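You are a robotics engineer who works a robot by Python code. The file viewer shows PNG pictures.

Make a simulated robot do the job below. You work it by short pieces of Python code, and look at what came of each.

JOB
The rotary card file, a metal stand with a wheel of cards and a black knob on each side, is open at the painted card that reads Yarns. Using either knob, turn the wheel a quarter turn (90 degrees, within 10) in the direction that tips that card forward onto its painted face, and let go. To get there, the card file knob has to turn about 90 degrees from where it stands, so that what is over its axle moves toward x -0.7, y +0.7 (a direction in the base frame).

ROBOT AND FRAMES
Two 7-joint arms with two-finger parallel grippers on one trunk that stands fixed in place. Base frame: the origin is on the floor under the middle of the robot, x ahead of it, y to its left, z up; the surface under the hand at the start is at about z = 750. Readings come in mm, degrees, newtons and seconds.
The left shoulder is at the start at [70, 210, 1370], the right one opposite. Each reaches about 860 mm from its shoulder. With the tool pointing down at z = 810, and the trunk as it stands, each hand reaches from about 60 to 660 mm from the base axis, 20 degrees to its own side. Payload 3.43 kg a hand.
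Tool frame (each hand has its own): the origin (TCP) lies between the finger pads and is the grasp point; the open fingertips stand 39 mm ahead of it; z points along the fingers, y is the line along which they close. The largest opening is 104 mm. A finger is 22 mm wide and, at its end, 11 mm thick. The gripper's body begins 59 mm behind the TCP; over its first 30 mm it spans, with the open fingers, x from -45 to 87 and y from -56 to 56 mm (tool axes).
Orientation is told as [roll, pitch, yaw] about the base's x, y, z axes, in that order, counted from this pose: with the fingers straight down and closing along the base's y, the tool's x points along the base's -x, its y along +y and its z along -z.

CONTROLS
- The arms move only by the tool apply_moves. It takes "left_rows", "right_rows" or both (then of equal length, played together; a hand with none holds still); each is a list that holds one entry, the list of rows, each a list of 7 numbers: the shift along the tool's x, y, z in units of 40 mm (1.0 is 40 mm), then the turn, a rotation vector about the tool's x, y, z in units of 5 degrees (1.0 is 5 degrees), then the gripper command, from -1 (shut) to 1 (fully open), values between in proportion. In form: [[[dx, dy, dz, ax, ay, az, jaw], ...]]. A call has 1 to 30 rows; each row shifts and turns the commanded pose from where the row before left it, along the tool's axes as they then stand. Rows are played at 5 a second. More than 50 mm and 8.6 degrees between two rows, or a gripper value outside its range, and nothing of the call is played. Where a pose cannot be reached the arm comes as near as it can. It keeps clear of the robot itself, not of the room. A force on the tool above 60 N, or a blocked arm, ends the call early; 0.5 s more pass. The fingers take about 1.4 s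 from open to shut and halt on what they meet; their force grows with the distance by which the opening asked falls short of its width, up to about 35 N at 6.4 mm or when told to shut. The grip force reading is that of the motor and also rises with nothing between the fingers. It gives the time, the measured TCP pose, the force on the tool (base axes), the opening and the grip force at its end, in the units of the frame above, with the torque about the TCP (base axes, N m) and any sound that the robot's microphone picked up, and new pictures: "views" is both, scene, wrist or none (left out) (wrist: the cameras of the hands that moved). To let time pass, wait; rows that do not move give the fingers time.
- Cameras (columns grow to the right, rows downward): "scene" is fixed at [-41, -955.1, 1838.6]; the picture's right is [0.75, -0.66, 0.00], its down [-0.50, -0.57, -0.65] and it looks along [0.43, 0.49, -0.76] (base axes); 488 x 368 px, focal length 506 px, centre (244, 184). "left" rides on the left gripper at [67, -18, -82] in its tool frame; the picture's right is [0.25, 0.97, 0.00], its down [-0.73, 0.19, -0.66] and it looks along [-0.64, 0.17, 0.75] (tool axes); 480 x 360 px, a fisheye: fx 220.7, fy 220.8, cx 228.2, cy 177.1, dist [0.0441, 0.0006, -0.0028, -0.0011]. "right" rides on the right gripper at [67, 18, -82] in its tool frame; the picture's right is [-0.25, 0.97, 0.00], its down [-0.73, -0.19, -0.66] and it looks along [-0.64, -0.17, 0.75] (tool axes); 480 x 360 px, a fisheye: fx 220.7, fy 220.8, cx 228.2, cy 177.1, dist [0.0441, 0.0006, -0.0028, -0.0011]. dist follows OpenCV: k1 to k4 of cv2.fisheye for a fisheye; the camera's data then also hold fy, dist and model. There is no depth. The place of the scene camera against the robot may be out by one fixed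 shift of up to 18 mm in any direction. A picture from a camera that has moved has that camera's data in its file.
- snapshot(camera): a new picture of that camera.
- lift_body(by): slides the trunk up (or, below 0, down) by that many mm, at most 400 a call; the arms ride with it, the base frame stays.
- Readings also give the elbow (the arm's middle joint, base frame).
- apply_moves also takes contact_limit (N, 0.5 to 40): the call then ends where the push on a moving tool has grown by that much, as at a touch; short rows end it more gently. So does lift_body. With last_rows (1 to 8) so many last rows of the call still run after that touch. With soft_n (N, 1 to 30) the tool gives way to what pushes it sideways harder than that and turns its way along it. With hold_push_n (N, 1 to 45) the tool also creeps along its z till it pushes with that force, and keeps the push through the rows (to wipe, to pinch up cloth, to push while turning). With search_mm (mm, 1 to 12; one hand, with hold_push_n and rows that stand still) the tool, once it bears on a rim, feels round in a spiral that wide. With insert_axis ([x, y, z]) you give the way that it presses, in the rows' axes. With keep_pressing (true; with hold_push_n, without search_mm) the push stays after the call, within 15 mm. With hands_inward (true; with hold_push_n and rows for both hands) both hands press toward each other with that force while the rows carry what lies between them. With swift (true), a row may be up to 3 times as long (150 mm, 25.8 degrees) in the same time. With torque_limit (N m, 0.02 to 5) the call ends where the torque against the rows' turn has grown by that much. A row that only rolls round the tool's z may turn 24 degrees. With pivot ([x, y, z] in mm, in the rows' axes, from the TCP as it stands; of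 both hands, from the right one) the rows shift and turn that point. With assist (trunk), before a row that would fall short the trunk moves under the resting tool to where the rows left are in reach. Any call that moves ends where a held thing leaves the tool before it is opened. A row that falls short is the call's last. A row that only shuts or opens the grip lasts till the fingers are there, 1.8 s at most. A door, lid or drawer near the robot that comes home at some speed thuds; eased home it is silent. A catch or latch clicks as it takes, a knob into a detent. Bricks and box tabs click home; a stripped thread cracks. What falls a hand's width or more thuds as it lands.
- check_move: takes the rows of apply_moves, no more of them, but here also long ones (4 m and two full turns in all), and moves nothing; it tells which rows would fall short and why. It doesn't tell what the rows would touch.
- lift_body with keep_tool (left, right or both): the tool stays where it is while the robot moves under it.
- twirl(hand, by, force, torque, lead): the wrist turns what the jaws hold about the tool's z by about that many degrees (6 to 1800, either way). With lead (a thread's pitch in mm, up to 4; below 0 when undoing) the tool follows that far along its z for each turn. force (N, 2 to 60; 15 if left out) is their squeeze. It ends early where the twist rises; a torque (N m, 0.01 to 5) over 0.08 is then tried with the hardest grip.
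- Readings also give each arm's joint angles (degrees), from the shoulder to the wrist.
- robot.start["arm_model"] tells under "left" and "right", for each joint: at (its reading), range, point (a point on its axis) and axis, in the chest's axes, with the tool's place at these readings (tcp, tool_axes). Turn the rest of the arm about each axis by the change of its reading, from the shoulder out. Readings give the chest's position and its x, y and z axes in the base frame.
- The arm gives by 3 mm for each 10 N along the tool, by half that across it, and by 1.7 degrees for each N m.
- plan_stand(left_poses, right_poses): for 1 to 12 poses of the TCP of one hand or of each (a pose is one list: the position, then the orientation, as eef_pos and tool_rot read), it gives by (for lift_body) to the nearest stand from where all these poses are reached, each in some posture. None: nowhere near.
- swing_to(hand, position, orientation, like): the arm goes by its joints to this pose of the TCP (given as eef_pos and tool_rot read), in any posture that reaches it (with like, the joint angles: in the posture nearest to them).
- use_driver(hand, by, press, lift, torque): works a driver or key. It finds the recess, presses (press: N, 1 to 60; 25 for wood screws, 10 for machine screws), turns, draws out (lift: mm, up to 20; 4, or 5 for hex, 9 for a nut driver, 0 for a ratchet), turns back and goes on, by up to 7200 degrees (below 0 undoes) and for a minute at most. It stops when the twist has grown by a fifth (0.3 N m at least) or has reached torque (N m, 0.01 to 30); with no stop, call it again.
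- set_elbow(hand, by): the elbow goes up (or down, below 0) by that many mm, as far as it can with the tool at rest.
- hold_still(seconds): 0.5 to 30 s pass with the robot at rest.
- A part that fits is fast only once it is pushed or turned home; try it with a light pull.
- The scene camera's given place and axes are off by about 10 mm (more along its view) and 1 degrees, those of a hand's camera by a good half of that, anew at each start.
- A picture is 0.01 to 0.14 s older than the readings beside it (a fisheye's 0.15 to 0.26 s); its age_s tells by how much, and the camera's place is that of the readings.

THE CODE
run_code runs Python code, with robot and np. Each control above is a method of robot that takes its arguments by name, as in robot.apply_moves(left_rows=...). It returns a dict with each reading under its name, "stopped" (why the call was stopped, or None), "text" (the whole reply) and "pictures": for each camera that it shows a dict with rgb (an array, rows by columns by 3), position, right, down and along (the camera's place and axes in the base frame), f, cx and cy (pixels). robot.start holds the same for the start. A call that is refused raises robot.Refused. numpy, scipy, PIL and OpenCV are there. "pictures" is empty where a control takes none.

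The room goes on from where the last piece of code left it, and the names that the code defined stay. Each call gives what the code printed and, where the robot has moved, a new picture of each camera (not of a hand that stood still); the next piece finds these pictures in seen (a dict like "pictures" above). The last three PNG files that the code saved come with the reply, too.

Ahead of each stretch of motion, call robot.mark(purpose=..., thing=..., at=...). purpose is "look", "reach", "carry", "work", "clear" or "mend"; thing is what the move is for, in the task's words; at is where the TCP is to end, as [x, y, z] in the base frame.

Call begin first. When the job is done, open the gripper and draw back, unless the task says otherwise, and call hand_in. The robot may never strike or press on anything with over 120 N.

Request:
begin()

```text
The code runs in /workdir/runs/start0.
time: 0.0
left_eef_pos: [612.3, -36.3, 1102.6]
left_tool_rot: [-0.1, -0.1, 0.1]
left_wrist_force: [0.4, 0.5, 0.9]
left_ft_torque: [-0.02, -0.03, 0.01]
left_finger_gap: 104.1
left_finger_force: 0.0
left_joint angles: [55.5, -19.6, -15.4, 55.7, 5.8, -113.7, 19.4]
left_elbow: [360.8, 84.8, 1206.5]
right_eef_pos: [278.3, -431.6, 1049.3]
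right_tool_rot: [0.2, -0.1, 0.4]
right_wrist_force: [-0.8, -0.1, -0.7]
right_ft_torque: [-0.02, -0.03, -0.02]
right_finger_gap: 103.9
right_finger_force: 0.0
right_joint angles: [-30.2, 99.5, 8.4, 130.0, -67.8, -7.2, 131.5]
right_elbow: [129.3, -558.9, 1411.0]
trunk travel left (down, up): [-865.0, 75.0]
chest position: [-9.4, -3.4, 1371.4]
chest axes: [[1.0, 0.0002, 0.0073], [-0.0002, 1.0, 0.0023], [-0.0073, -0.0023, 1.0]]
at 0 s; pictures: scene, right, left
```

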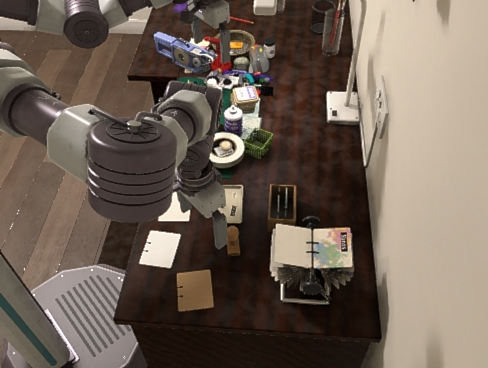

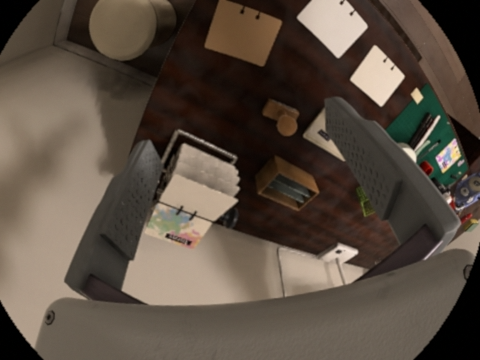

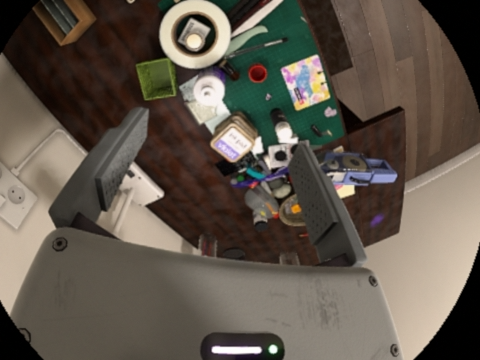

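```python
from PIL import Image
import cv2
print(robot.start.keys())
P=robot.start['pictures']
for k,v in P.items():
    print(k,{a:b for a,b in v.items() if a!='rgb'})
def crop(img,box,s,fn):
    im=Image.fromarray(np.asarray(img).astype(np.uint8)).crop(box); im=im.resize((im.width*s,im.height*s),Image.BICUBIC); im.save(fn)
def gam(img,g=0.6):
    return (255*(np.asarray(img)/255.)**g).astype(np.uint8)
acc=[robot.snapshot(camera='scene')['pictures']['scene']['rgb'].astype(float) for i in range(6)]
sc=np.mean(acc,0)
crop(gam(sc),(250,195,380,325),8,'a.png')
acc=[robot.snapshot(camera='right')['pictures']['right']['rgb'].astype(float) for i in range(6)]
rc=np.mean(acc,0)
crop(gam(rc),(125,115,265,260),7,'b.png')
print(robot.start['arm_model'])
```

```text
dict_keys(['stopped', 'text', 'time', 'left_eef_pos', 'left_tool_rot', 'left_wrist_force', 'left_ft_torque', 'left_finger_gap', 'left_finger_force', 'left_joint angles', 'left_elbow', 'right_eef_pos', 'right_tool_rot', 'right_wrist_force', 'right_ft_torque', 'right_finger_gap', 'right_finger_force', 'right_joint angles', 'right_elbow', 'trunk travel left (down, up)', 'chest position', 'chest axes', 'pictures', 'arm_model'])
scene {'position': array([ -41. , -955.1, 1838.6]), 'right': array([ 0.7542, -0.6566,  0.    ]), 'down': array([-0.4999, -0.5742, -0.6484]), 'along': array([ 0.4257,  0.489 , -0.7613]), 'f': 505.5, 'cx': 244.0, 'cy': 184.0, 'age_s': 0.064}
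right {'position': array([ 212.1, -414.6, 1131.4]), 'right': array([0.2486, 0.9686, 0.0031]), 'down': array([ 0.7287, -0.1892,  0.6581]), 'along': array([ 0.638 , -0.1613, -0.753 ]), 'f': 220.7, 'cx': 228.2, 'cy': 177.1, 'fy': 220.8, 'dist': array([ 0.0441,  0.0006, -0.0028, -0.0011]), 'model': 'fisheye', 'age_s': 0.205}
left {'position': array([ 545. ,  -52.9, 1187.1]), 'right': array([-0.2528,  0.9675, -0.0019]), 'down': array([0.7275, 0.1913, 0.6589]), 'along': array([ 0.6378,  0.1652, -0.7523]), 'f': 220.7, 'cx': 228.2, 'cy': 177.1, 'fy': 220.8, 'dist': array([ 0.0441,  0.0006, -0.0028, -0.0011]), 'model': 'fisheye', 'age_s': 0.198}
{'left': {'at': [55.49, -19.62, -15.39, 55.71, 5.83, -113.72, 19.36], 'range': [[-66.0, 170.0], [-23.0, 147.0], [-147.0, 147.0], [2.0, 144.0], [-84.0, 84.0], [-115.0, 115.0], [-172.0, 172.0]], 'point': [[80.0, 142.0, -2.2], [80.0, 212.7, -2.3], [162.3, 176.7, -59.7], [368.8, 85.4, -168.1], [565.3, -6.9, -108.4], [631.1, -29.6, -78.6], [630.5, -30.0, -133.6]], 'axis': [[0.0, -1.0, 0.0023], [0.5725, 0.0019, 0.8199], [-0.7723, 0.3371, 0.5385], [-0.4174, -0.9082, -0.0301], [-0.3682, 0.1387, 0.9193], [-0.3308, -0.9436, 0.0099], [0.0124, 0.0061, 0.9999]], 'slides': [False, False, False, False, False, False, False], 'tcp': [628.7, -30.9, -278.1], 'tool_axes': [[-0.9999, -0.0006, 0.0124], [-0.0007, 1.0, -0.0061], [-0.0124, -0.0061, -0.9999]]}, 'right': {'at': [-30.21, 99.55, 8.43, 130.02, -67.78, -7.24, 131.54], 'range': [[-66.0, 170.0], [-23.0, 147.0], [-147.0, 147.0], [2.0, 144.0], [-84.0, 84.0], [-115.0, 115.0], [-172.0, 172.0]], 'point': [[80.0, -135.7, -1.5], [80.0, -206.4, -1.4], [89.1, -311.4, 14.1], [138.1, -555.8, 38.6], [304.0, -432.7, -51.1], [296.7, -425.7, -126.2], [296.0, -425.8, -181.2]], 'axis': [[0.0, -1.0, 0.0023], [-0.8605, 0.0012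, 0.5095], [0.0845, -0.9858, 0.145], [0.3709, 0.1662, 0.9137], [0.6595, -0.7399, -0.1331], [0.7456, 0.6664, -0.01], [-0.0121, -0.0014, -0.9999]], 'slides': [False, False, False, False, False, False, False], 'tcp': [294.3, -426.0, -325.6], 'tool_axes': [[-0.9999, -0.0042, 0.0121], [-0.0043, 1.0, -0.0013], [-0.0121, -0.0014, -0.9999]]}}
at 0 s; pictures: a.png, b.png
```

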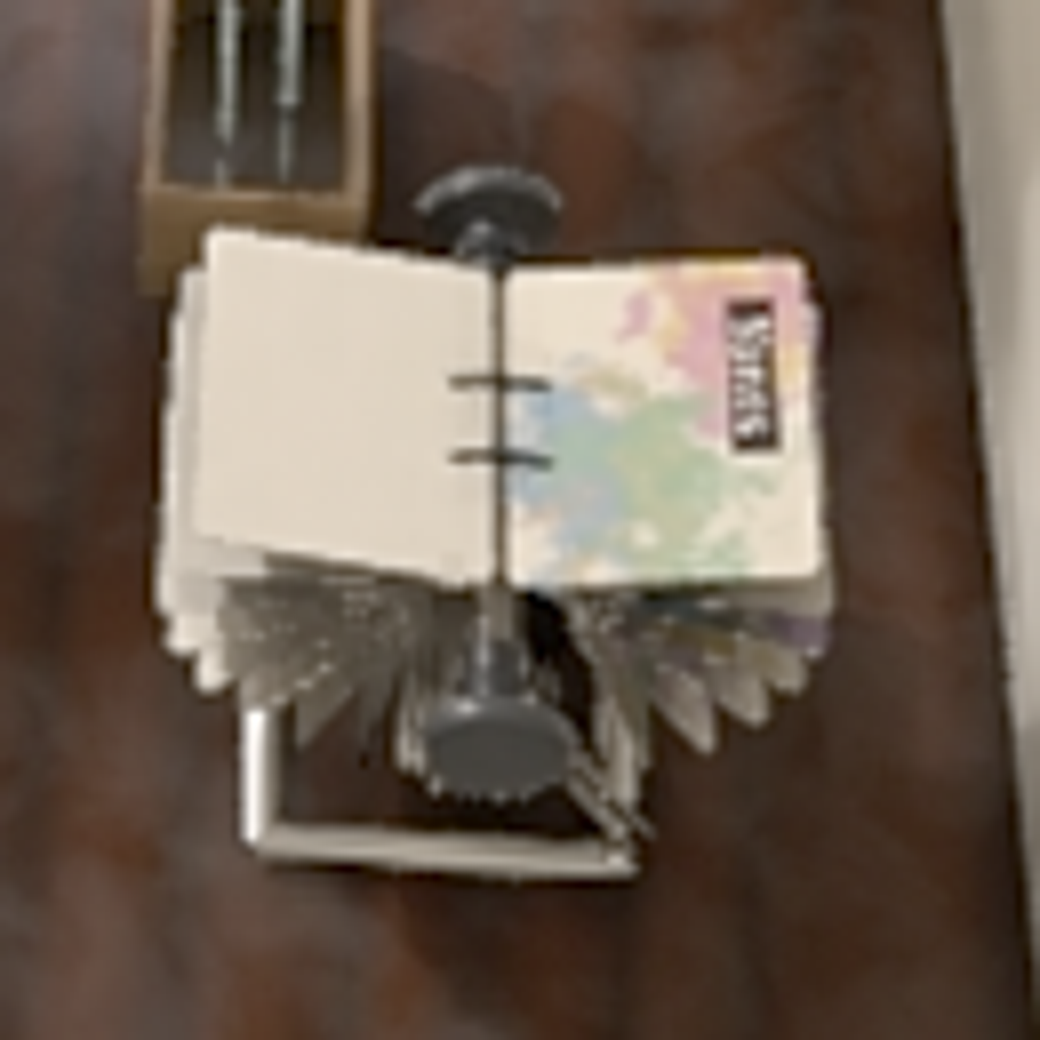

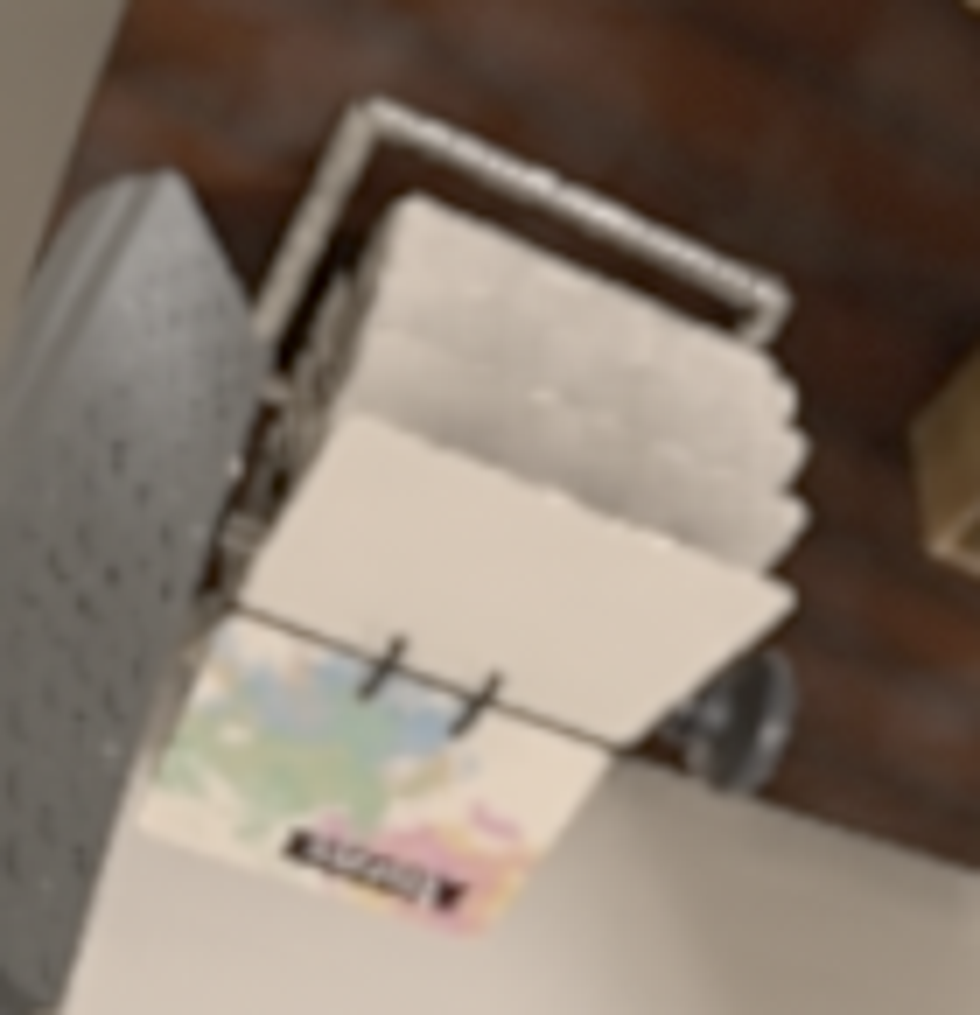

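```python
from scipy.spatial.transform import Rotation as Rot
from scipy.optimize import least_squares
np.set_printoptions(precision=2,suppress=True)
def Rc(c): return np.array([c['right'],c['down'],c['along']]).T
def ray(c,u,v):
    if 'dist' in c:
        K=np.array([[c['f'],0,c['cx']],[0,c['fy'],c['cy']],[0,0,1]])
        x,y=(u-c['cx'])/c['f'],(v-c['cy'])/c['fy']; td=np.hypot(x,y); t=td; k=c['dist']
        for i in range(30): t=td/(1+k[0]*t**2+k[1]*t**4+k[2]*t**6+k[3]*t**8)
        d=np.array([x/td*np.sin(t),y/td*np.sin(t),np.cos(t)])
    else: d=np.array([(u-c['cx'])/c['f'],(v-c['cy'])/c['f'],1])
    d=Rc(c)@d
    return np.array(c['position']),d/np.linalg.norm(d)
def proj(c,p):
    q=(np.atleast_2d(p)-c['position'])@Rc(c)
    if 'dist' in c:
        r=np.hypot(q[:,0],q[:,1]); t=np.arctan2(r,q[:,2]);k=c['dist']
        td=t*(1+k[0]*t**2+k[1]*t**4+k[2]*t**6+k[3]*t**8)
        return np.c_[c['cx']+c['f']*td*q[:,0]/r,c['cy']+c['fy']*td*q[:,1]/r]
    return np.c_[c['cx']+c['f']*q[:,0]/q[:,2],c['cy']+c['f']*q[:,1]/q[:,2]]
def tri(rs):
    A=sum(np.eye(3)-np.outer(d,d) for o,d in rs); b=sum((np.eye(3)-np.outer(d,d))@o for o,d in rs)
    p=np.linalg.solve(A,b); return p,[round(np.linalg.norm(np.cross(p-o,d)),1) for o,d in rs]
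def onz(r,z): o,d=r; return o+d*(z-o[2])/d[2]
S=lambda u,v:ray(P['scene'],250+u/8-.5,195+v/8-.5)
Rr=lambda u,v:ray(P['right'],125+u/7-.5,115+v/7-.5)
for n,a,b in [('blank far',(210,232),(795,598)),('blank near',(195,538),(355,412)),('spine far',(498,268),(622,750)),('spine near',(498,585),(235,605)),('paint far',(805,260),(485,938)),('paint near',(820,575),(135,825)),('ring far',(498,382),(478,703)),('ring near',(498,457),(383,667)),('far knob',(488,210),(745,720)),('base',(255,845),(370,110))]:
    print(n,*tri([S(*a),Rr(*b)]))
for z in (840,850,860,870): print(z,onz(S(497,750),z),onz(S(422,745),z),onz(S(575,745),z))
for uv in [(115,321),(380,340),(367,200),(350,20)]: print(uv,onz(ray(P['scene'],*uv),750))
crop(gam(sc),(0,0,488,368),3,'a.png');crop(gam(rc),(0,0,480,360),3,'b.png')
```

```text
blank far [ 482.88 -469.44  868.79] [np.float64(5.7), np.float64(5.7)]
blank near [ 401.94 -548.31  872.11] [np.float64(1.3), np.float64(1.3)]
spine far [ 541.5  -531.9   861.26] [np.float64(4.9), np.float64(4.9)]
spine near [ 459.4  -610.81  864.44] [np.float64(2.2), np.float64(2.2)]
paint far [ 601.04 -595.61  879.71] [np.float64(6.0), np.float64(6.0)]
paint near [ 518.83 -672.45  884.54] [np.float64(3.5), np.float64(3.5)]
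ring far [ 509.8  -562.32  864.2 ] [np.float64(3.9), np.float64(3.9)]
ring near [ 489.86 -581.31  865.17] [np.float64(2.8), np.float64(2.8)]
far knob [ 570.82 -502.89  833.86] [np.float64(4.7), np.float64(4.7)]
base [ 407.89 -575.77  718.07] [np.float64(2.3), np.float64(2.3)]
840 [ 431.51 -639.64  840.  ] [ 417.01 -624.96  840.  ] [ 448.87 -652.7   840.  ]
850 [ 426.78 -642.79  850.  ] [ 412.42 -628.27  850.  ] [ 443.96 -655.73  850.  ]
860 [ 422.05 -645.95  860.  ] [ 407.83 -631.57  860.  ] [ 439.06 -658.76  860.  ]
870 [ 417.32 -649.11  870.  ] [ 403.25 -634.88  870.  ] [ 434.15 -661.79  870.  ]
(115, 321) [  72.56 -373.13  750.  ]
(380, 340) [ 496.1  -802.07  750.  ]
(367, 200) [ 785.23 -521.99  750.  ]
(350, 20) [1433.09  107.15  750.  ]
at 0 s; pictures: a.png, b.png
```

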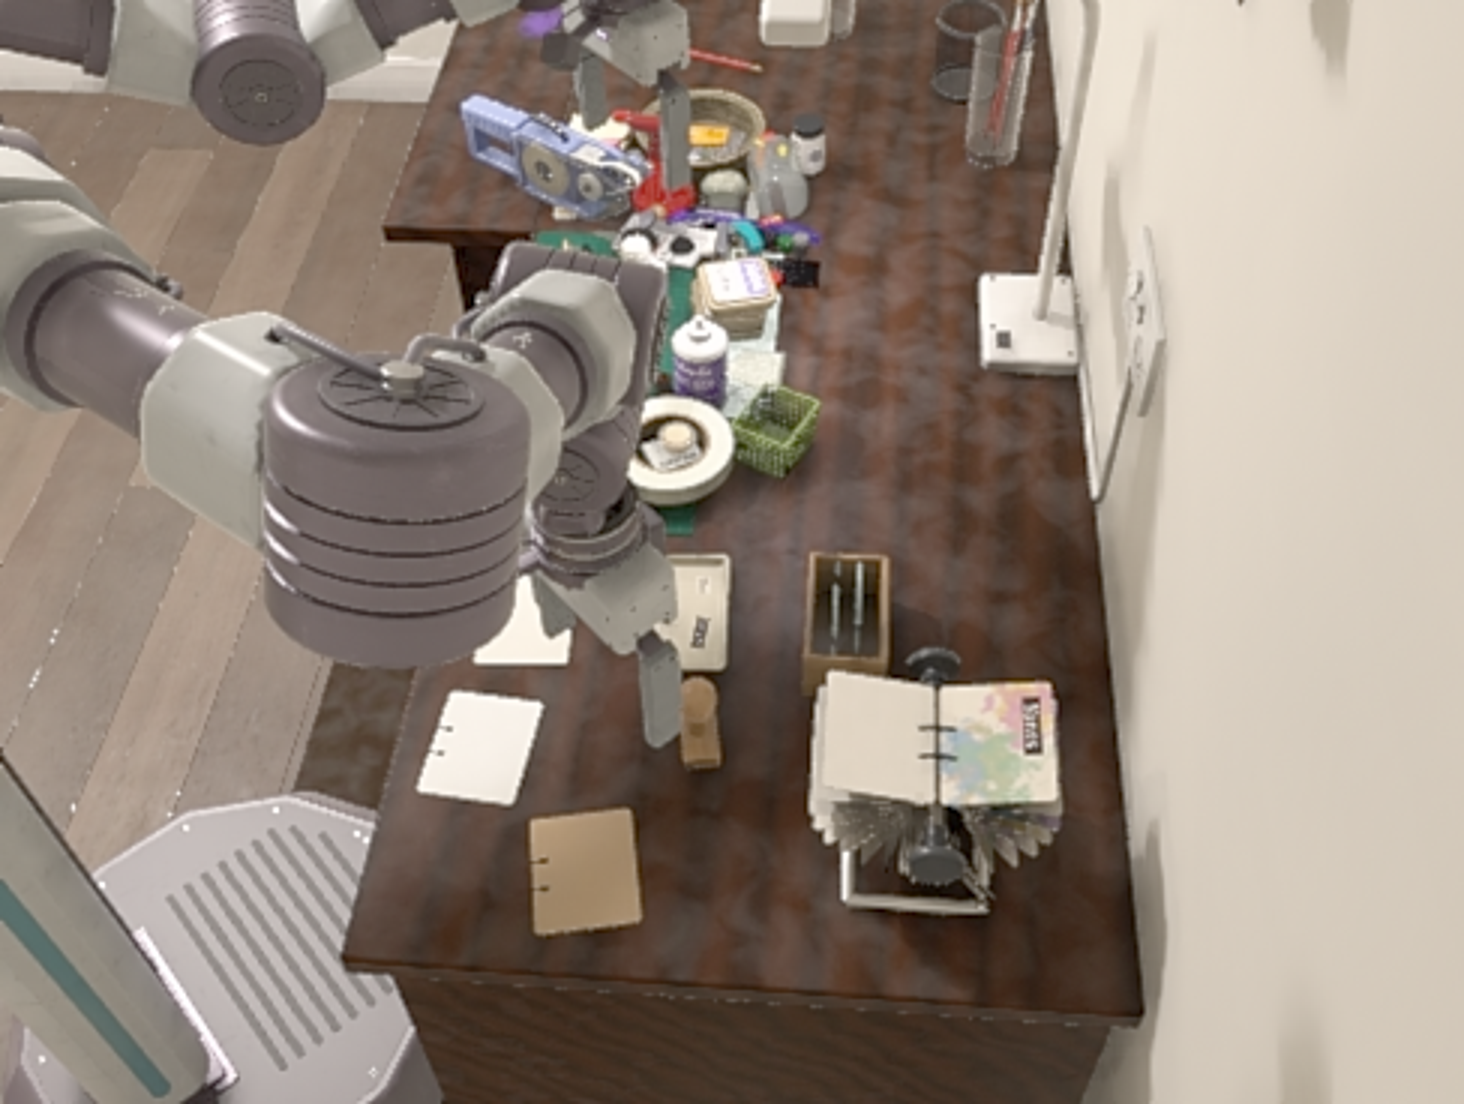

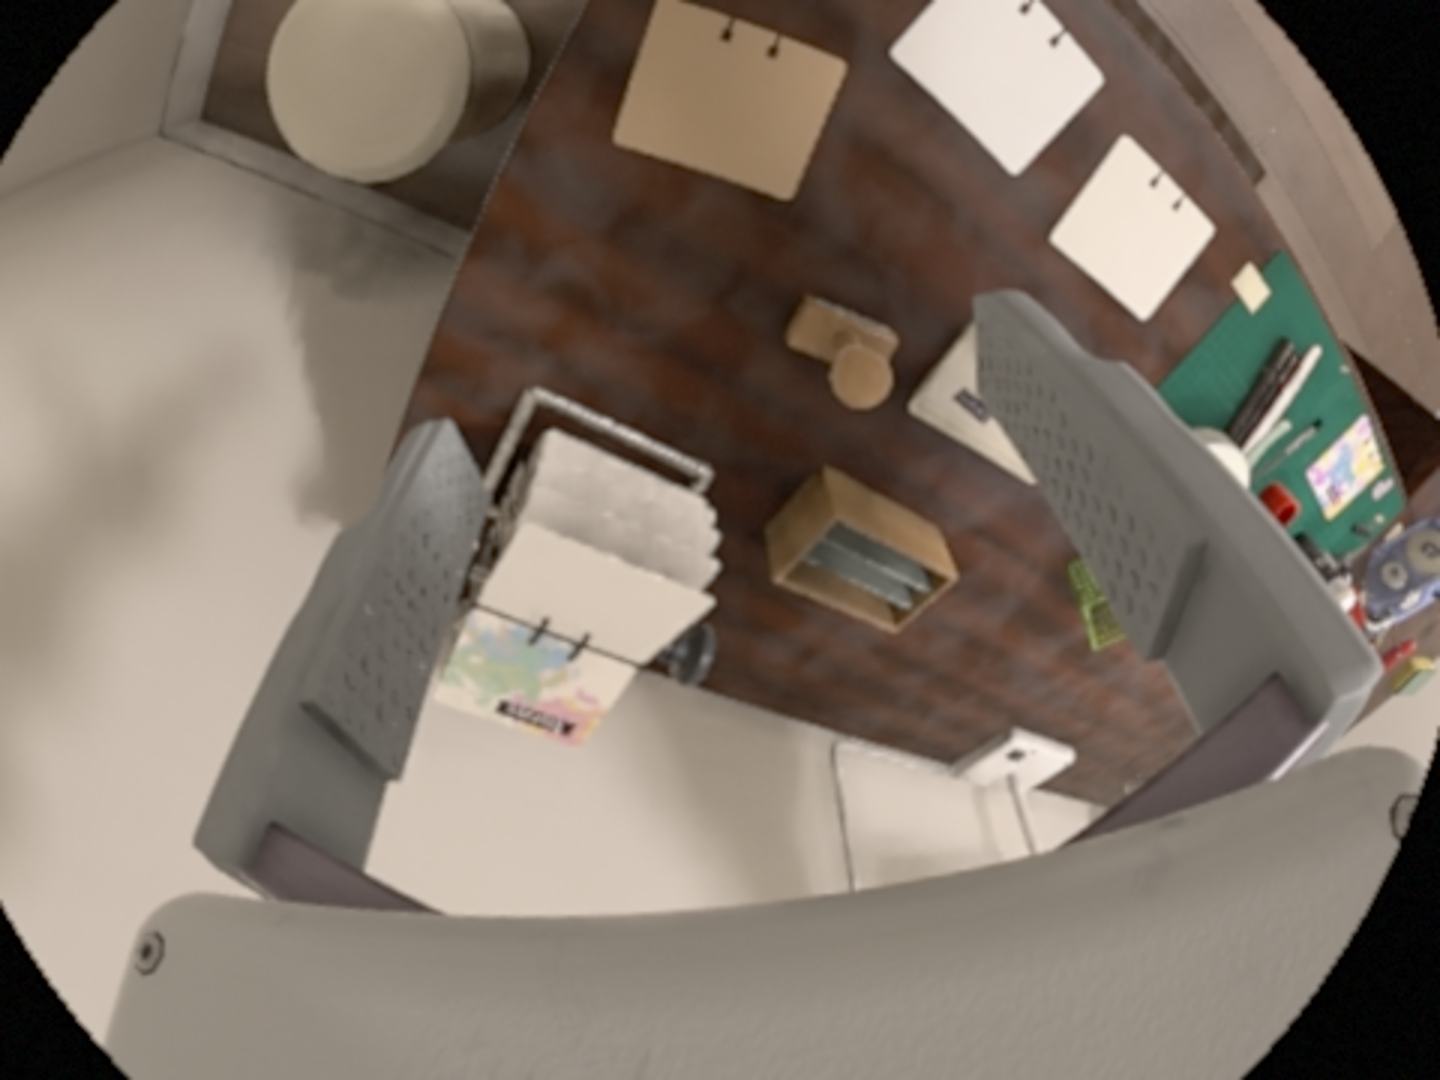

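```python
def adj(c,x):
    c=dict(c); R=Rot.from_rotvec(np.radians(x[3:6])).as_matrix()
    c['position']=c['position']+x[:3]
    for k in('right','down','along'): c[k]=R@c[k]
    return c
f3=lambda p:np.array(p)/3-.5
fs=lambda p:np.array([250,195])+np.array(p)/8-.5
fr=lambda p:np.array([125,115])+np.array(p)/7-.5
cor=[('b1',f3((528,819)),f3((848,65)),751),('b2',f3((636,809)),f3((792,202)),751),('b3',f3((642,925)),f3((611,140)),751),
('w1',f3((453,689)),f3((1106,80)),751),('w2',f3((545,700)),f3((1016,177)),751),('w3',f3((514,806)),f3((888,52)),751),('w4',f3((570,664)),f3((1047,237)),751),('w5',f3((474,664)),f3((1124,132)),751),
('x1',f3((808,553)),f3((958,577)),None),('x2',f3((889,555)),f3((897,632)),None),('x3',f3((887,664)),f3((772,575)),None),('x4',f3((803,660)),f3((836,517)),None)]
for n,a,b in [('blank far',(210,232),(795,598)),('blank near',(195,538),(355,412)),('spine far',(498,268),(622,750)),('spine near',(498,585),(235,605)),('paint far',(805,260),(485,938)),('paint near',(820,575),(135,825)),('ring far',(498,382),(478,703)),('ring near',(498,457),(383,667)),('far knob',(488,210),(745,720))]:
    cor.append((n,fs(a),fr(b),None))
cor.append(('base',fs((255,845)),fr((370,110)),755))
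tips=[(np.array([278.3,-431.6-57,1049.3-39]),f3((660,744))),(np.array([612.3,-36.3+57,1102.6-39]),f3((595,126))),(np.array([612.3,-36.3-57,1102.6-39]),f3((677,190)))]
for p,uv in tips: print(proj(P['scene'],p),uv)
def res(x):
    cs,cr=adj(P['scene'],x[:6]),adj(P['right'],x[6:12]); dz=x[12]
    r=list(x[:3]/12)+list(x[3:6]/.7)+list(x[6:9]/4)+list(x[9:12]/.5)+[dz/5]
    for i,(n,a,b,z) in enumerate(cor):
        p=x[13+3*i:16+3*i]; r+=list((proj(cs,p)[0]-a)/.6)+list((proj(cr,p)[0]-b)/.6)
        if z: r.append((p[2]-z-dz)/.7)
    for p,uv in tips: r+=list((proj(cs,p)[0]-uv)/1.5)
    return np.array(r)
x0=np.r_[np.zeros(13),np.concatenate([tri([ray(P['scene'],*a),ray(P['right'],*b)])[0] for n,a,b,z in cor])]
s=least_squares(res,x0,loss='soft_l1'); print(s.cost,s.x[:13])
for i,c in enumerate(cor): print(c[0],s.x[13+3*i:16+3*i])
CS=adj(P['scene'],s.x[:6])
for z in (840,850,860,870): print(z,[onz(ray(CS,*fs(p)),z) for p in [(497,755),(422,745),(575,745)]])
for uv in [(115,321),(380,340),(367,200),(350,20)]: print(uv,onz(ray(CS,*uv),750))
```

```text
[[210.72 239.7 ]] [219.5 247.5]
[[188.39  39.57]] [197.83  41.5 ]
[[215.33  58.98]] [225.17  62.83]
14.541992494060676 [14.12 11.74  4.68  0.53  0.98  0.71  2.39 -3.17 -3.37 -0.07 -0.21 -0.37
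  1.6 ]
b1 [ 243.02 -336.73  752.67]
b2 [ 313.08 -382.33  752.49]
b3 [ 254.16 -468.95  752.5 ]
w1 [ 266.32 -184.61  752.62]
w2 [ 320.05 -247.65  752.62]
w3 [ 239.71 -315.11  752.56]
w4 [ 360.02 -228.64  752.58]
w5 [ 297.46 -173.13  752.59]
x1 [ 569.89 -312.12  816.13]
x2 [ 626.29 -357.26  809.56]
x3 [ 542.57 -441.4   806.07]
x4 [ 490.8  -393.59  816.1 ]
blank far [ 451.13 -464.55  905.6 ]
blank near [ 380.7  -535.42  903.3 ]
spine far [ 510.34 -521.95  891.97]
spine near [ 437.23 -594.69  890.92]
paint far [ 570.86 -581.95  904.22]
paint near [ 496.24 -654.05  905.78]
ring far [ 482.08 -549.81  893.32]
ring near [ 464.27 -567.33  893.2 ]
far knob [ 535.21 -495.78  869.04]
base [ 387.82 -563.07  756.83]
840 [array([ 423.25, -613.97,  840.  ]), array([ 409.83, -598.27,  840.  ]), array([ 441.66, -625.87,  840.  ])]
850 [array([ 418.77, -617.26,  850.  ]), array([ 405.48, -601.71,  850.  ]), array([ 436.99, -629.03,  850.  ])]
860 [array([ 414.28, -620.54,  860.  ]), array([ 401.13, -605.15,  860.  ]), array([ 432.32, -632.2 ,  860.  ])]
870 [array([ 409.79, -623.82,  870.  ]), array([ 396.77, -608.59,  870.  ]), array([ 427.65, -635.36,  870.  ])]
(115, 321) [  61.41 -345.4   750.  ]
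(380, 340) [ 488.14 -774.03  750.  ]
(367, 200) [ 771.33 -492.04  750.  ]
(350, 20) [1401.57  137.11  750.  ]
at 0 s; pictures: none, as the robot has not moved
```

```python
R0=np.diag([-1.,1,-1])
def toR(rpy): return Rot.from_euler('xyz',rpy,degrees=True).as_matrix()@R0
def toE(R): return Rot.from_matrix(R@R0.T).as_euler('xyz',degrees=True)
ax=np.array([.7071,.7071,0]); K=np.array([410,-623,869.])
def Rg(roll,ax=ax,tilt=0):
    x=np.array([0,0,1.]); x=x-ax*(x@ax); x/=np.linalg.norm(x); y=np.cross(ax,x)
    return np.c_[x,y,ax]@Rot.from_euler('y',-tilt,degrees=True).as_matrix()@Rot.from_euler('z',roll,degrees=True).as_matrix()
def pose(p,R): return [float(a) for a in list(p)+list(toE(R))]
for r0 in (1,46,91,136,181,-44):
    ps=[pose(K-ax*80,Rg(r0)),pose(K-ax*22,Rg(r0)),pose(K-ax*22,Rg(r0-45)),pose(K-ax*22,Rg(r0-90)),pose(K-ax*90,Rg(r0-90))]
    print(r0,robot.plan_stand(right_poses=ps)['text'])
M=robot.start['arm_model']['right']
def fk(q,cp,ca,full=False):
    T=np.eye(4); pts=[]
    for i in range(7):
        p=np.array(M['point'][i]); a=np.array(M['axis'][i]); R=Rot.from_rotvec(a*np.radians(q[i]-M['at'][i])).as_matrix()
        pts.append(T[:3,:3]@p+T[:3,3])
        A=np.eye(4);A[:3,:3]=R;A[:3,3]=p-R@p;T=T@A
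    C=np.array(ca).T
    p=C@(T[:3,:3]@M['tcp']+T[:3,3])+cp; R=C@T[:3,:3]@np.array(M['tool_axes']).T
    if full: return p,R,np.array(pts)@C.T+cp
    return p,R
cp=np.array(robot.start['chest position']);ca=robot.start['chest axes'];q0=np.array(robot.start['right_joint angles'])
print(fk(q0,cp,ca,True))
lo,hi=np.array(M['range']).T
def ik(p,R,q,cp,w=0.01):
    def f(x):
        a,B=fk(x,cp,ca); return np.r_[a-p,3*np.degrees(Rot.from_matrix(B@R.T).as_rotvec()),w*(x-q)]
    s=least_squares(f,np.clip(q,lo+3.1,hi-3.1),bounds=(lo+3,hi-3)); return s.x,np.linalg.norm(s.fun[:6])
rng=np.random.default_rng(0)
for dz in (0,-100,-200,-250,-300,-400):
    print('dz',dz)
    for i in range(5):
        q,e=ik(K-ax*80,Rg(45),q0 if i==0 else rng.uniform(lo,hi),cp+[0,0,dz])
        print('  ',q.round(),round(e,1),fk(q,cp+[0,0,dz],ca,True)[2][3].round())
```

```text
1 by: None
46 by: None
91 by: None
136 by: None
181 by: None
-44 by: None
(array([ 287.04, -428.53, 1046.73]), array([[-1.  , -0.  , -0.01],
       [-0.  ,  1.  ,  0.  ],
       [ 0.01,  0.  , -1.  ]]), array([[  70.64, -139.08, 1370.17],
       [  70.65, -209.78, 1370.11],
       [  79.61, -314.83, 1385.36],
       [ 128.36, -559.32, 1409.46],
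       [ 294.97, -436.07, 1321.28],
       [ 288.18, -428.86, 1246.15],
       [ 287.83, -428.79, 1191.14]]))
dz 0
   [ 20.  47. 136.  11.   0. -97.  92.] 97.0 [ 126. -485. 1150.]
   [  8.  53. -35.  11.   0.  86. -88.] 97.0 [ 126. -485. 1150.]
   [167. 118. 144.  38.  33.  62. -62.] 117.3 [  53. -514. 1185.]
   [  8.  53. -35.  11.   0.  86. -88.] 97.0 [ 126. -485. 1150.]
   [ 20.  47. 136.  11.   0. -97.  92.] 97.0 [ 126. -485. 1150.]
dz -100
   [ 23.  62. -67.   8. -81. 112. 169.] 138.5 [ 158. -509. 1097.]
   [ 10.  59. -34.  11.   0.  97. -82.] 59.2 [ 131. -505. 1080.]
   [ 10.  59. -34.  11.   0.  97. -82.] 59.2 [ 131. -505. 1080.]
   [ 10.  59. -34.  11.   0.  97. -82.] 59.2 [ 131. -505. 1080.]
   [ 167.  124. -144.   36.  -75.   43. -142.] 103.6 [  52. -514. 1085.]
dz -200
   [ 28.  72. -70.  21. -81. 112. 169.] 127.0 [ 143. -540. 1056.]
   [  20.   43. -144.    5.  -81. -112. -169.] 192.4 [ 140. -440.  907.]
   [  27.   57.  144.    5.  -81. -108. -169.] 94.6 [ 130. -518. 1000.]
   [ 141.  115. -144.   55.  -44.   67. -106.] 72.8 [   6. -540. 1053.]
   [ 141.  115. -144.   55.  -44.   67. -106.] 72.8 [   6. -540. 1053.]
dz -250
   [ 34.  78. -75.  27. -81. 112. 169.] 128.1 [ 135. -551. 1039.]
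   [ 19.  68. -36.  11.   0. 111. -70.] 13.0 [ 143. -533.  988.]
   [  33.   63.  132.    5.   -0. -112.  110.] 35.9 [ 130. -537.  991.]
   [167. 106. 144.  36.  81.  65.  -5.] 63.8 [  69. -547. 1003.]
   [  33.   60.  144.    5.  -76. -112. -169.] 90.4 [ 137. -527.  971.]
dz -300
   [ 49.  83. -90.  33. -81. 112. 169.] 132.9 [ 127. -559. 1022.]
   [  39.   66.  128.    5.   -0. -112.  114.] 48.5 [ 134. -544.  964.]
   [ 20.  72. -34.  15.   0. 112. -66.] 1.4 [ 136. -543.  963.]
   [ 130.  104. -144.   51.  -19.   86.  -81.] 32.6 [  33. -558. 1006.]
   [ 20.  72. -34.  15.   0. 112. -65.] 1.4 [ 136. -543.  963.]
dz -400
   [-25.  97. -13.  41. -81. 112. 169.] 150.6 [ 113. -563.  990.]
   [ 167.   74.  144.   42.  -71.  112. -139.] 99.0 [ 113. -556. 1044.]
   [  59.   71.  114.    5.   -0. -112.  124.] 71.1 [ 141. -555.  914.]
   [  59.   71.  114.    5.   -0. -112.  124.] 71.1 [ 141. -555.  914.]
   [  59.   71.  114.    5.   -0. -112.  124.] 71.1 [ 141. -555.  914.]
at 0 s; pictures: scene
```

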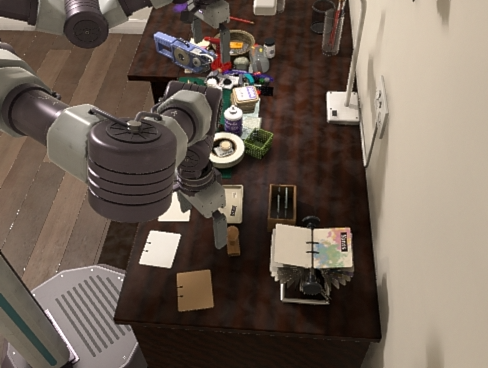

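```python
def Rt(tilt,turn,ax=ax,flip=False):
    R=Rot.from_rotvec(-ax*np.radians(turn)).as_matrix()@Rg(180 if flip else 0,ax,tilt); return R
print(Rt(30,0),Rt(30,90))
C=K+ax*6
for dz in (0,-80):
  for tilt in (25,35,45,55):
    for t0 in (0,15,30):
        q=q0.copy(); out=[]
        Rs=Rt(tilt,t0); ps=C-Rs[:,2]*90
        pa,Ra=fk(q0,cp+[0,0,dz],ca)
        em=0
        for u in np.linspace(0,1,8)[1:]:
            R=Rot.from_rotvec(u*Rot.from_matrix(Rs@Ra.T).as_rotvec()).as_matrix()@Ra
            q,e=ik(pa+(ps-pa)*u,R,q,cp+[0,0,dz]);em=max(em,e)
        out.append(f'{em:.0f}')
        for t in (0,30,60,90):
            R=Rt(tilt,t0+t); q,e=ik(C-R[:,2]*22+[9,3,-3],R,q,cp+[0,0,dz]); 
            out.append(f'{q.round().astype(int)} {e:.0f}' if t in(0,90) else f'{e:.0f}')
        print(dz,tilt,t0,*out)
for tilt in (25,35,45,55):
    for t0 in (0,20):
        ps=[pose(C-Rt(tilt,t0)[:,2]*80,Rt(tilt,t0))]+[pose(C-Rt(tilt,t0+t)[:,2]*22,Rt(tilt,t0+t)) for t in (0,30,60,90)]+[pose(C-Rt(tilt,t0+90)[:,2]*80,Rt(tilt,t0+90))]
        print(tilt,t0,robot.plan_stand(right_poses=ps)['text'])
```

```text
[[ 0.35  0.71  0.61]
 [ 0.35 -0.71  0.61]
 [ 0.87  0.   -0.5 ]] [[-0.26  0.    0.97]
 [ 0.97 -0.    0.26]
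 [ 0.    1.   -0.  ]]
0 25 0 67 [ 28  56 -41  10 -59  60 169] 62 28 20 [ 10  44 -21  11   0  77 135] 36
0 25 15 44 [ 25  55 -45  10 -45  67 169] 43 20 26 [  9  43 -17  11   0  79 120] 49
0 25 30 27 [ 21  54 -43  10 -30  72 169] 28 20 36 [  9  42 -14  11   0  81 107] 63
0 35 0 47 [ 32  57 -46   9 -61  53 169] 47 5 0 [  9  42 -13  11   0  75 132] 19
0 35 15 19 [ 29  56 -49  10 -48  61 169] 23 0 5 [  8  40  -8  11   0  77 119] 36
0 35 30 0 [ 23  54 -46  10 -33  66 169] 5 0 19 [  8  39  -5  11   0  80 106] 56
0 45 0 42 [ 38  57 -49   9 -64  44 169] 34 0 0 [  8  39  -5  11   0  72 129] 2
0 45 15 0 [ 34  56 -52  10 -52  53 169] 6 0 0 [  8  36   1  11   0  76 116] 25
0 45 30 0 [  1  59  -9  41 -41  34 166] 0 0 2 [  8  35   4  11   0  79 104] 50
0 55 0 15 [ 43  56 -51   9 -67  32 169] 22 18 21 [  3  36  30  19 -42  54  85] 0
0 55 15 0 [ 17  59 -10  30 -62  15 163] 0 0 0 [  9  33  10  11   0  74 112] 15
0 55 30 1 [ 167  138 -144   66  -54   -7  154] 26 11 54 [ 167  144 -144   42  -43   51   77] 102
-80 25 0 47 [ 38  61 -60   9 -67  73 169] 40 1 0 [ 12  49 -22  11  -1  87 139] 1
-80 25 15 21 [ 34  60 -59  10 -54  78 169] 18 0 0 [ 11  47 -17  11   0  88 125] 12
-80 25 30 2 [ 28  59 -53  10 -38  81 169] 1 0 1 [ 11  46 -14  11   0  90 111] 26
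-80 35 0 30 [ 44  61 -65   9 -70  65 169] 27 0 0 [  5  50   7  19 -53  67  91] 0
-80 35 15 0 [ 40  61 -65  10 -58  72 169] 1 0 0 [  9  46  -6  13 -16  84 109] 0
-80 35 30 9 [ 167  128 -144   57  -65   16  156] 27 9 21 [ 167  144 -144   50  -43   52   78] 54
-80 45 0 15 [ 51  61 -69   8 -74  55 169] 16 15 23 [  4  40  60  19 -77  25  63] 0
-80 45 15 17 [ 167  126 -144   61  -69    6  169] 36 0 0 [ 167  144 -144   51  -39   48   92] 25
-80 45 30 0 [ 167  128 -144   62  -64    7  161] 11 0 2 [ 167  144 -144   49  -40   54   80] 50
-80 55 0 2 [ 56  60 -69   8 -77  41 169] 6 38 50 [  8  38  93   5 -81   0  42] 13
-80 55 15 13 [  5  59  23  49 -77  -5 169] 0 0 0 [ -9  30  32  49 -21  53  99] 0
-80 55 30 0 [ -8  48  41  67 -69 -11 162] 0 0 0 [ 10  35  13  11   0  87 105] 2
25 0 by: -400.0
25 20 by: -400.0
35 0 by: -300.0
35 20 by: -400.0
45 0 by: -300.0
45 20 by: -300.0
55 0 by: -300.0
55 20 by: -300.0
at 0 s; pictures: scene
```

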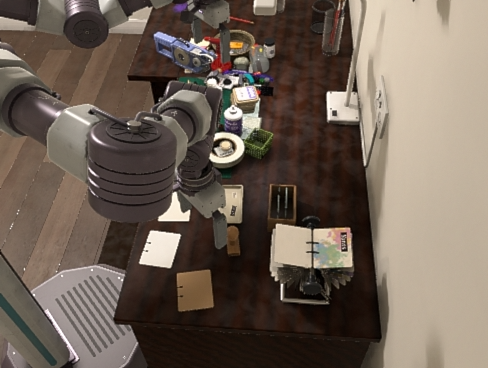

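```python
def Rt(tilt,turn,ax=ax): return Rot.from_rotvec(-ax*np.radians(turn)).as_matrix()@Rg(180,ax,tilt)
print(Rt(45,0))
OFF=np.array([8.7,3,-2.6])
def ik2(p,R,q,cp):
    q=q.copy()
    for it in range(40):
        def f(x):
            a,B=fk(x,cp,ca); return np.r_[a-p-OFF,3*np.degrees(Rot.from_matrix(B@R.T).as_rotvec())]
        e=f(q)
        if np.linalg.norm(e)<.1: break
        J=np.array([(f(q+np.eye(7)[i]*.01)-e)/.01 for i in range(7)]).T
        dq=-J.T@np.linalg.solve(J@J.T+.3*np.eye(6),e); dq*=min(1,4/np.abs(dq).max()); q=np.clip(q+dq,lo+3,hi-3)
    return q,np.linalg.norm(e)
for dz in (0,-60,-120):
  for tilt in (35,45,55):
    for t0 in (-15,0,15):
        q=q0.copy(); out=[]
        Rs=Rt(tilt,t0); ps=C-Rs[:,2]*80
        pa,Ra=fk(q0,cp+[0,0,dz],ca)
        em=0
        for u in np.linspace(0,1,8)[1:]:
            R=Rot.from_rotvec(u*Rot.from_matrix(Rs@Ra.T).as_rotvec()).as_matrix()@Ra
            q,e=ik2(pa+(ps-pa)*u,R,q,cp+[0,0,dz]);em=max(em,e)
        out.append(f'{em:.0f}')
        for t in (0,30,60,90):
            R=Rt(tilt,t0+t); q,e=ik2(C-R[:,2]*22,R,q,cp+[0,0,dz]); 
            out.append(f'{q.round().astype(int)} {e:.0f}' if t in(0,90) else f'{e:.0f}')
        print(dz,tilt,t0,*out)
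for tilt in (35,45,55):
    for t0 in (-15,0,15):
        ps=[pose(C-Rt(tilt,t0)[:,2]*80,Rt(tilt,t0))]+[pose(C-Rt(tilt,t0+t)[:,2]*22,Rt(tilt,t0+t)) for t in (0,30,60,90)]+[pose(C-Rt(tilt,t0+90)[:,2]*80,Rt(tilt,t0+90))]
        print(tilt,t0,robot.plan_stand(right_poses=ps)['text'])
```

```text
[[-0.5  -0.71  0.5 ]
 [-0.5   0.71  0.5 ]
 [-0.71 -0.   -0.71]]
0 35 -15 45 [ 32  56 -84  12   0  77  65] 41 8 0 [ 10  44 -21  11   1  73 -32] 5
0 35 0 22 [ 29  55 -77  11   0  75  51] 22 0 0 [  9  42 -13  11   0  75 -47] 18
0 35 15 3 [ 25  54 -67  11   0  73  36] 8 0 5 [  7  40  -7  13   0  76 -61] 36
0 45 -15 32 [ 39  57 -98  13   0  76  67] 30 0 0 [  5  42 -41  17  49  50  11] 0
0 45 0 3 [ 35  55 -90  11   0  73  54] 7 4 0 [  8  38  -7  11   7  72 -45] 2
0 45 15 0 [ 26  61 -53  24 -38  53   5] 0 0 0 [  8  36   1  11   0  76 -64] 25
0 55 -15 20 [  45   55 -112   11    0   75   70] 21 23 86 [  17   50 -123   25   72  -23   45] 0
0 55 0 0 [ 45  57 -94  15 -31  64  31] 0 158 206 [  5  37  28  14 -44  56 -97] 0
0 55 15 0 [ 14  62 -20  39 -54  22  -5] 0 0 0 [  9  33  10  11   0  74 -68] 14
-60 35 -15 28 [ 37  59 -87  11   0  86  68] 21 0 1 [  4  48 -45  19  59  56  24] 0
-60 35 0 4 [ 34  59 -81  11   0  84  54] 2 0 0 [  6  43 -21  15  38  74 -10] 0
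-60 35 15 0 [ 21  68 -49  33 -31  63  14] 0 0 0 [ 10  43  -9  11   0  84 -58] 7
-60 45 -15 16 [  45   59 -103   11    0   85   70] 12 10 85 [  10   49 -118    5   79  -12   60] 10
-60 45 0 0 [ 45  66 -85  25 -37  67  26] 0 0 0 [-15  44   0  51  16  49 -35] 0
-60 45 15 0 [ 10  69 -21  43 -52  38   1] 0 0 0 [ -2  39   6  29   4  71 -58] 0
-60 55 -15 6 [  51   57 -117   11    0   84   73] 4 0 0 [  34   63 -138   54   80  -27   30] 0
-60 55 0 0 [ 52  65 -79  25 -59  49  10] 0 158 288 [   8   41   71    5  -78   21 -136] 35
-60 55 15 0 [  0  69  -5  56 -55  18   6] 0 0 0 [ -7  33  11  42  13  59 -55] 0
-120 35 -15 155 [-63  95  30  58  13  65  81] 206 108 0 [-25  63 -14  62  31  42  -2] 0
-120 35 0 1 [ 37  76 -78  40 -12  71  48] 0 0 0 [ -4  56 -44  37  66  44  13] 0
-120 35 15 1 [  3  75 -24  49 -38  54  14] 0 0 0 [-12  47   4  45   8  66 -48] 0
-120 45 -15 162 [-63 100  28  53   4  68  76] 197 52 0 [-33  65 -13  74  35  23  -4] 0
-120 45 0 34 [-63  99  16  60  15  53  71] 124 3 0 [-24  56 -15  64  41  33 -15] 0
-120 45 15 1 [ -9  75  -3  59 -49  35  12] 0 0 0 [-17  40  15  57   4  55 -55] 0
-120 55 -15 123 [-63 107  18  51   1  67  75] 162 0 0 [-30  71 -28  82  48   2  -1] 0
-120 55 0 1 [-63 104   9  62   3  49  67] 59 0 0 [-22  60 -30  71  56  13 -12] 0
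-120 55 15 2 [-16  78   5  69 -49  21  19] 0 0 0 [-19  35  17  64  12  44 -53] 0
35 -15 by: None
35 0 by: -300.0
35 15 by: -300.0
45 -15 by: None
45 0 by: -300.0
45 15 by: -300.0
55 -15 by: None
55 0 by: -300.0
55 15 by: -200.0
at 0 s; pictures: scene
```

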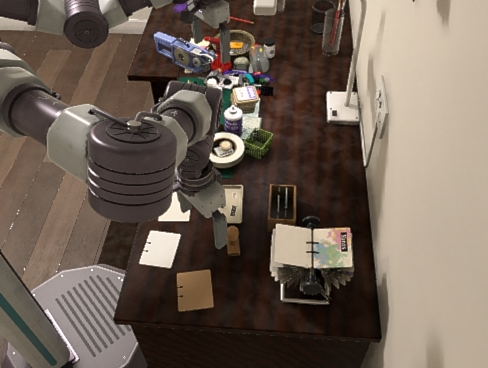

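```python
def rows_from(p,R,poses,jaw):
    rows=[]
    for i,(p2,R2) in enumerate(poses):
        j=jaw[i] if hasattr(jaw,'__len__') else jaw
        rows.append([float(a) for a in list(R.T@(p2-p)/40)+list(np.degrees(Rot.from_matrix(R.T@R2).as_rotvec())/5)+[j]]); p,R=p2,R2
    return rows
p0=np.array(robot.start['right_eef_pos']);Rs0=toR(robot.start['right_tool_rot'])
for dz in (0,100,160):
  for tilt,t0 in ((35,10),(45,10),(45,20),(52,15)):
    c=C+[0,0,dz]
    ps=[(c-Rt(tilt,t0)[:,2]*80,Rt(tilt,t0))]+[(c-Rt(tilt,t0+t)[:,2]*22,Rt(tilt,t0+t)) for t in (0,15,30,45,60,75,90)]+[(c-Rt(tilt,t0+90)[:,2]*80,Rt(tilt,t0+90))]
    r=robot.check_move(right_rows=[rows_from(p0,Rs0,ps,1)])
    print(dz,tilt,t0,r['text'])
```

```text
0 35 10 right hand would fall short: row 1, 2, 3, 7, 8, 9 (row 1: the arm is stretched; short by 8.0 mm and 2.0 degrees; the last pose is in reach with the trunk moved by -150.0 mm; with assist the robot looks for a place from which the rows are in reach)
0 45 10 right hand would fall short: row 8, 9 (row 8: the arm is stretched; short by 4.0 mm and 10.0 degrees; the last pose is in reach with the trunk moved by -100.0 mm; with assist the robot looks for a place from which the rows are in reach)
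0 45 20 right hand would fall short: row 7, 8, 9 (row 7: the arm is stretched; short by 2.0 mm and 5.0 degrees; the last pose is in reach with the trunk moved by -150.0 mm; with assist the robot looks for a place from which the rows are in reach)
0 52 15 right hand would fall short: row 8, 9 (row 8: the arm is stretched; short by 4.0 mm and 9.0 degrees; the last pose is in reach with the trunk moved by -100.0 mm; with assist the robot looks for a place from which the rows are in reach)
100 35 10 every row is in reach
100 45 10 every row is in reach
100 45 20 every row is in reach
100 52 15 every row is in reach
160 35 10 every row is in reach
160 45 10 every row is in reach
160 45 20 every row is in reach
160 52 15 every row is in reach
at 0 s; pictures: scene
```

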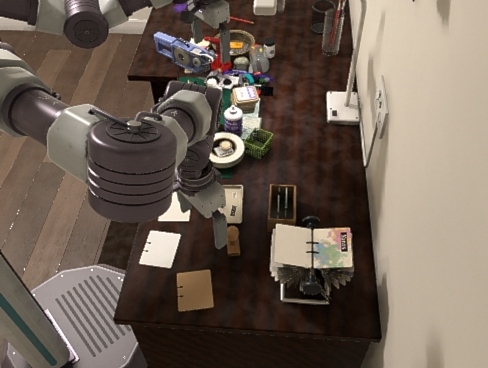

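```python
for n,a,b in [('bottle',(233,107),(207,91)),('tin',(246,94),(232,144)),('basket',(259,138),(156,78))]:
    print(n,tri([ray(CS,*a),ray(P['left'],*b)]))
for dz in (100,120):
  for tilt,t0 in ((35,5),(35,15),(30,10),(40,5),(40,10)):
    c=C+[0,0,dz]
    ps=[(c-Rt(tilt,t0)[:,2]*90,Rt(tilt,t0))]+[(c-Rt(tilt,t0+t)[:,2]*25,Rt(tilt,t0+t)) for t in (0,15,30,45,60,75,95)]+[(c-Rt(tilt,t0+95)[:,2]*80,Rt(tilt,t0+95))]
    r=robot.check_move(right_rows=[rows_from(p0,Rs0,ps,1)])
    print(dz,tilt,t0,r['text'])
crop(gam(P['left']['rgb']),(0,0,480,360),3,'a.png')
```

```text
bottle (array([660.17, -56.14, 864.41]), [np.float64(0.3), np.float64(0.3)])
tin (array([773.13,  15.38, 809.03]), [np.float64(3.7), np.float64(3.7)])
basket (array([ 677.28, -152.44,  798.78]), [np.float64(1.1), np.float64(1.1)])
100 35 5 every row is in reach
100 35 15 every row is in reach
100 30 10 every row is in reach
100 40 5 every row is in reach
100 40 10 every row is in reach
120 35 5 every row is in reach
120 35 15 every row is in reach
120 30 10 every row is in reach
120 40 5 every row is in reach
120 40 10 every row is in reach
at 0 s; pictures: scene, a.png
```

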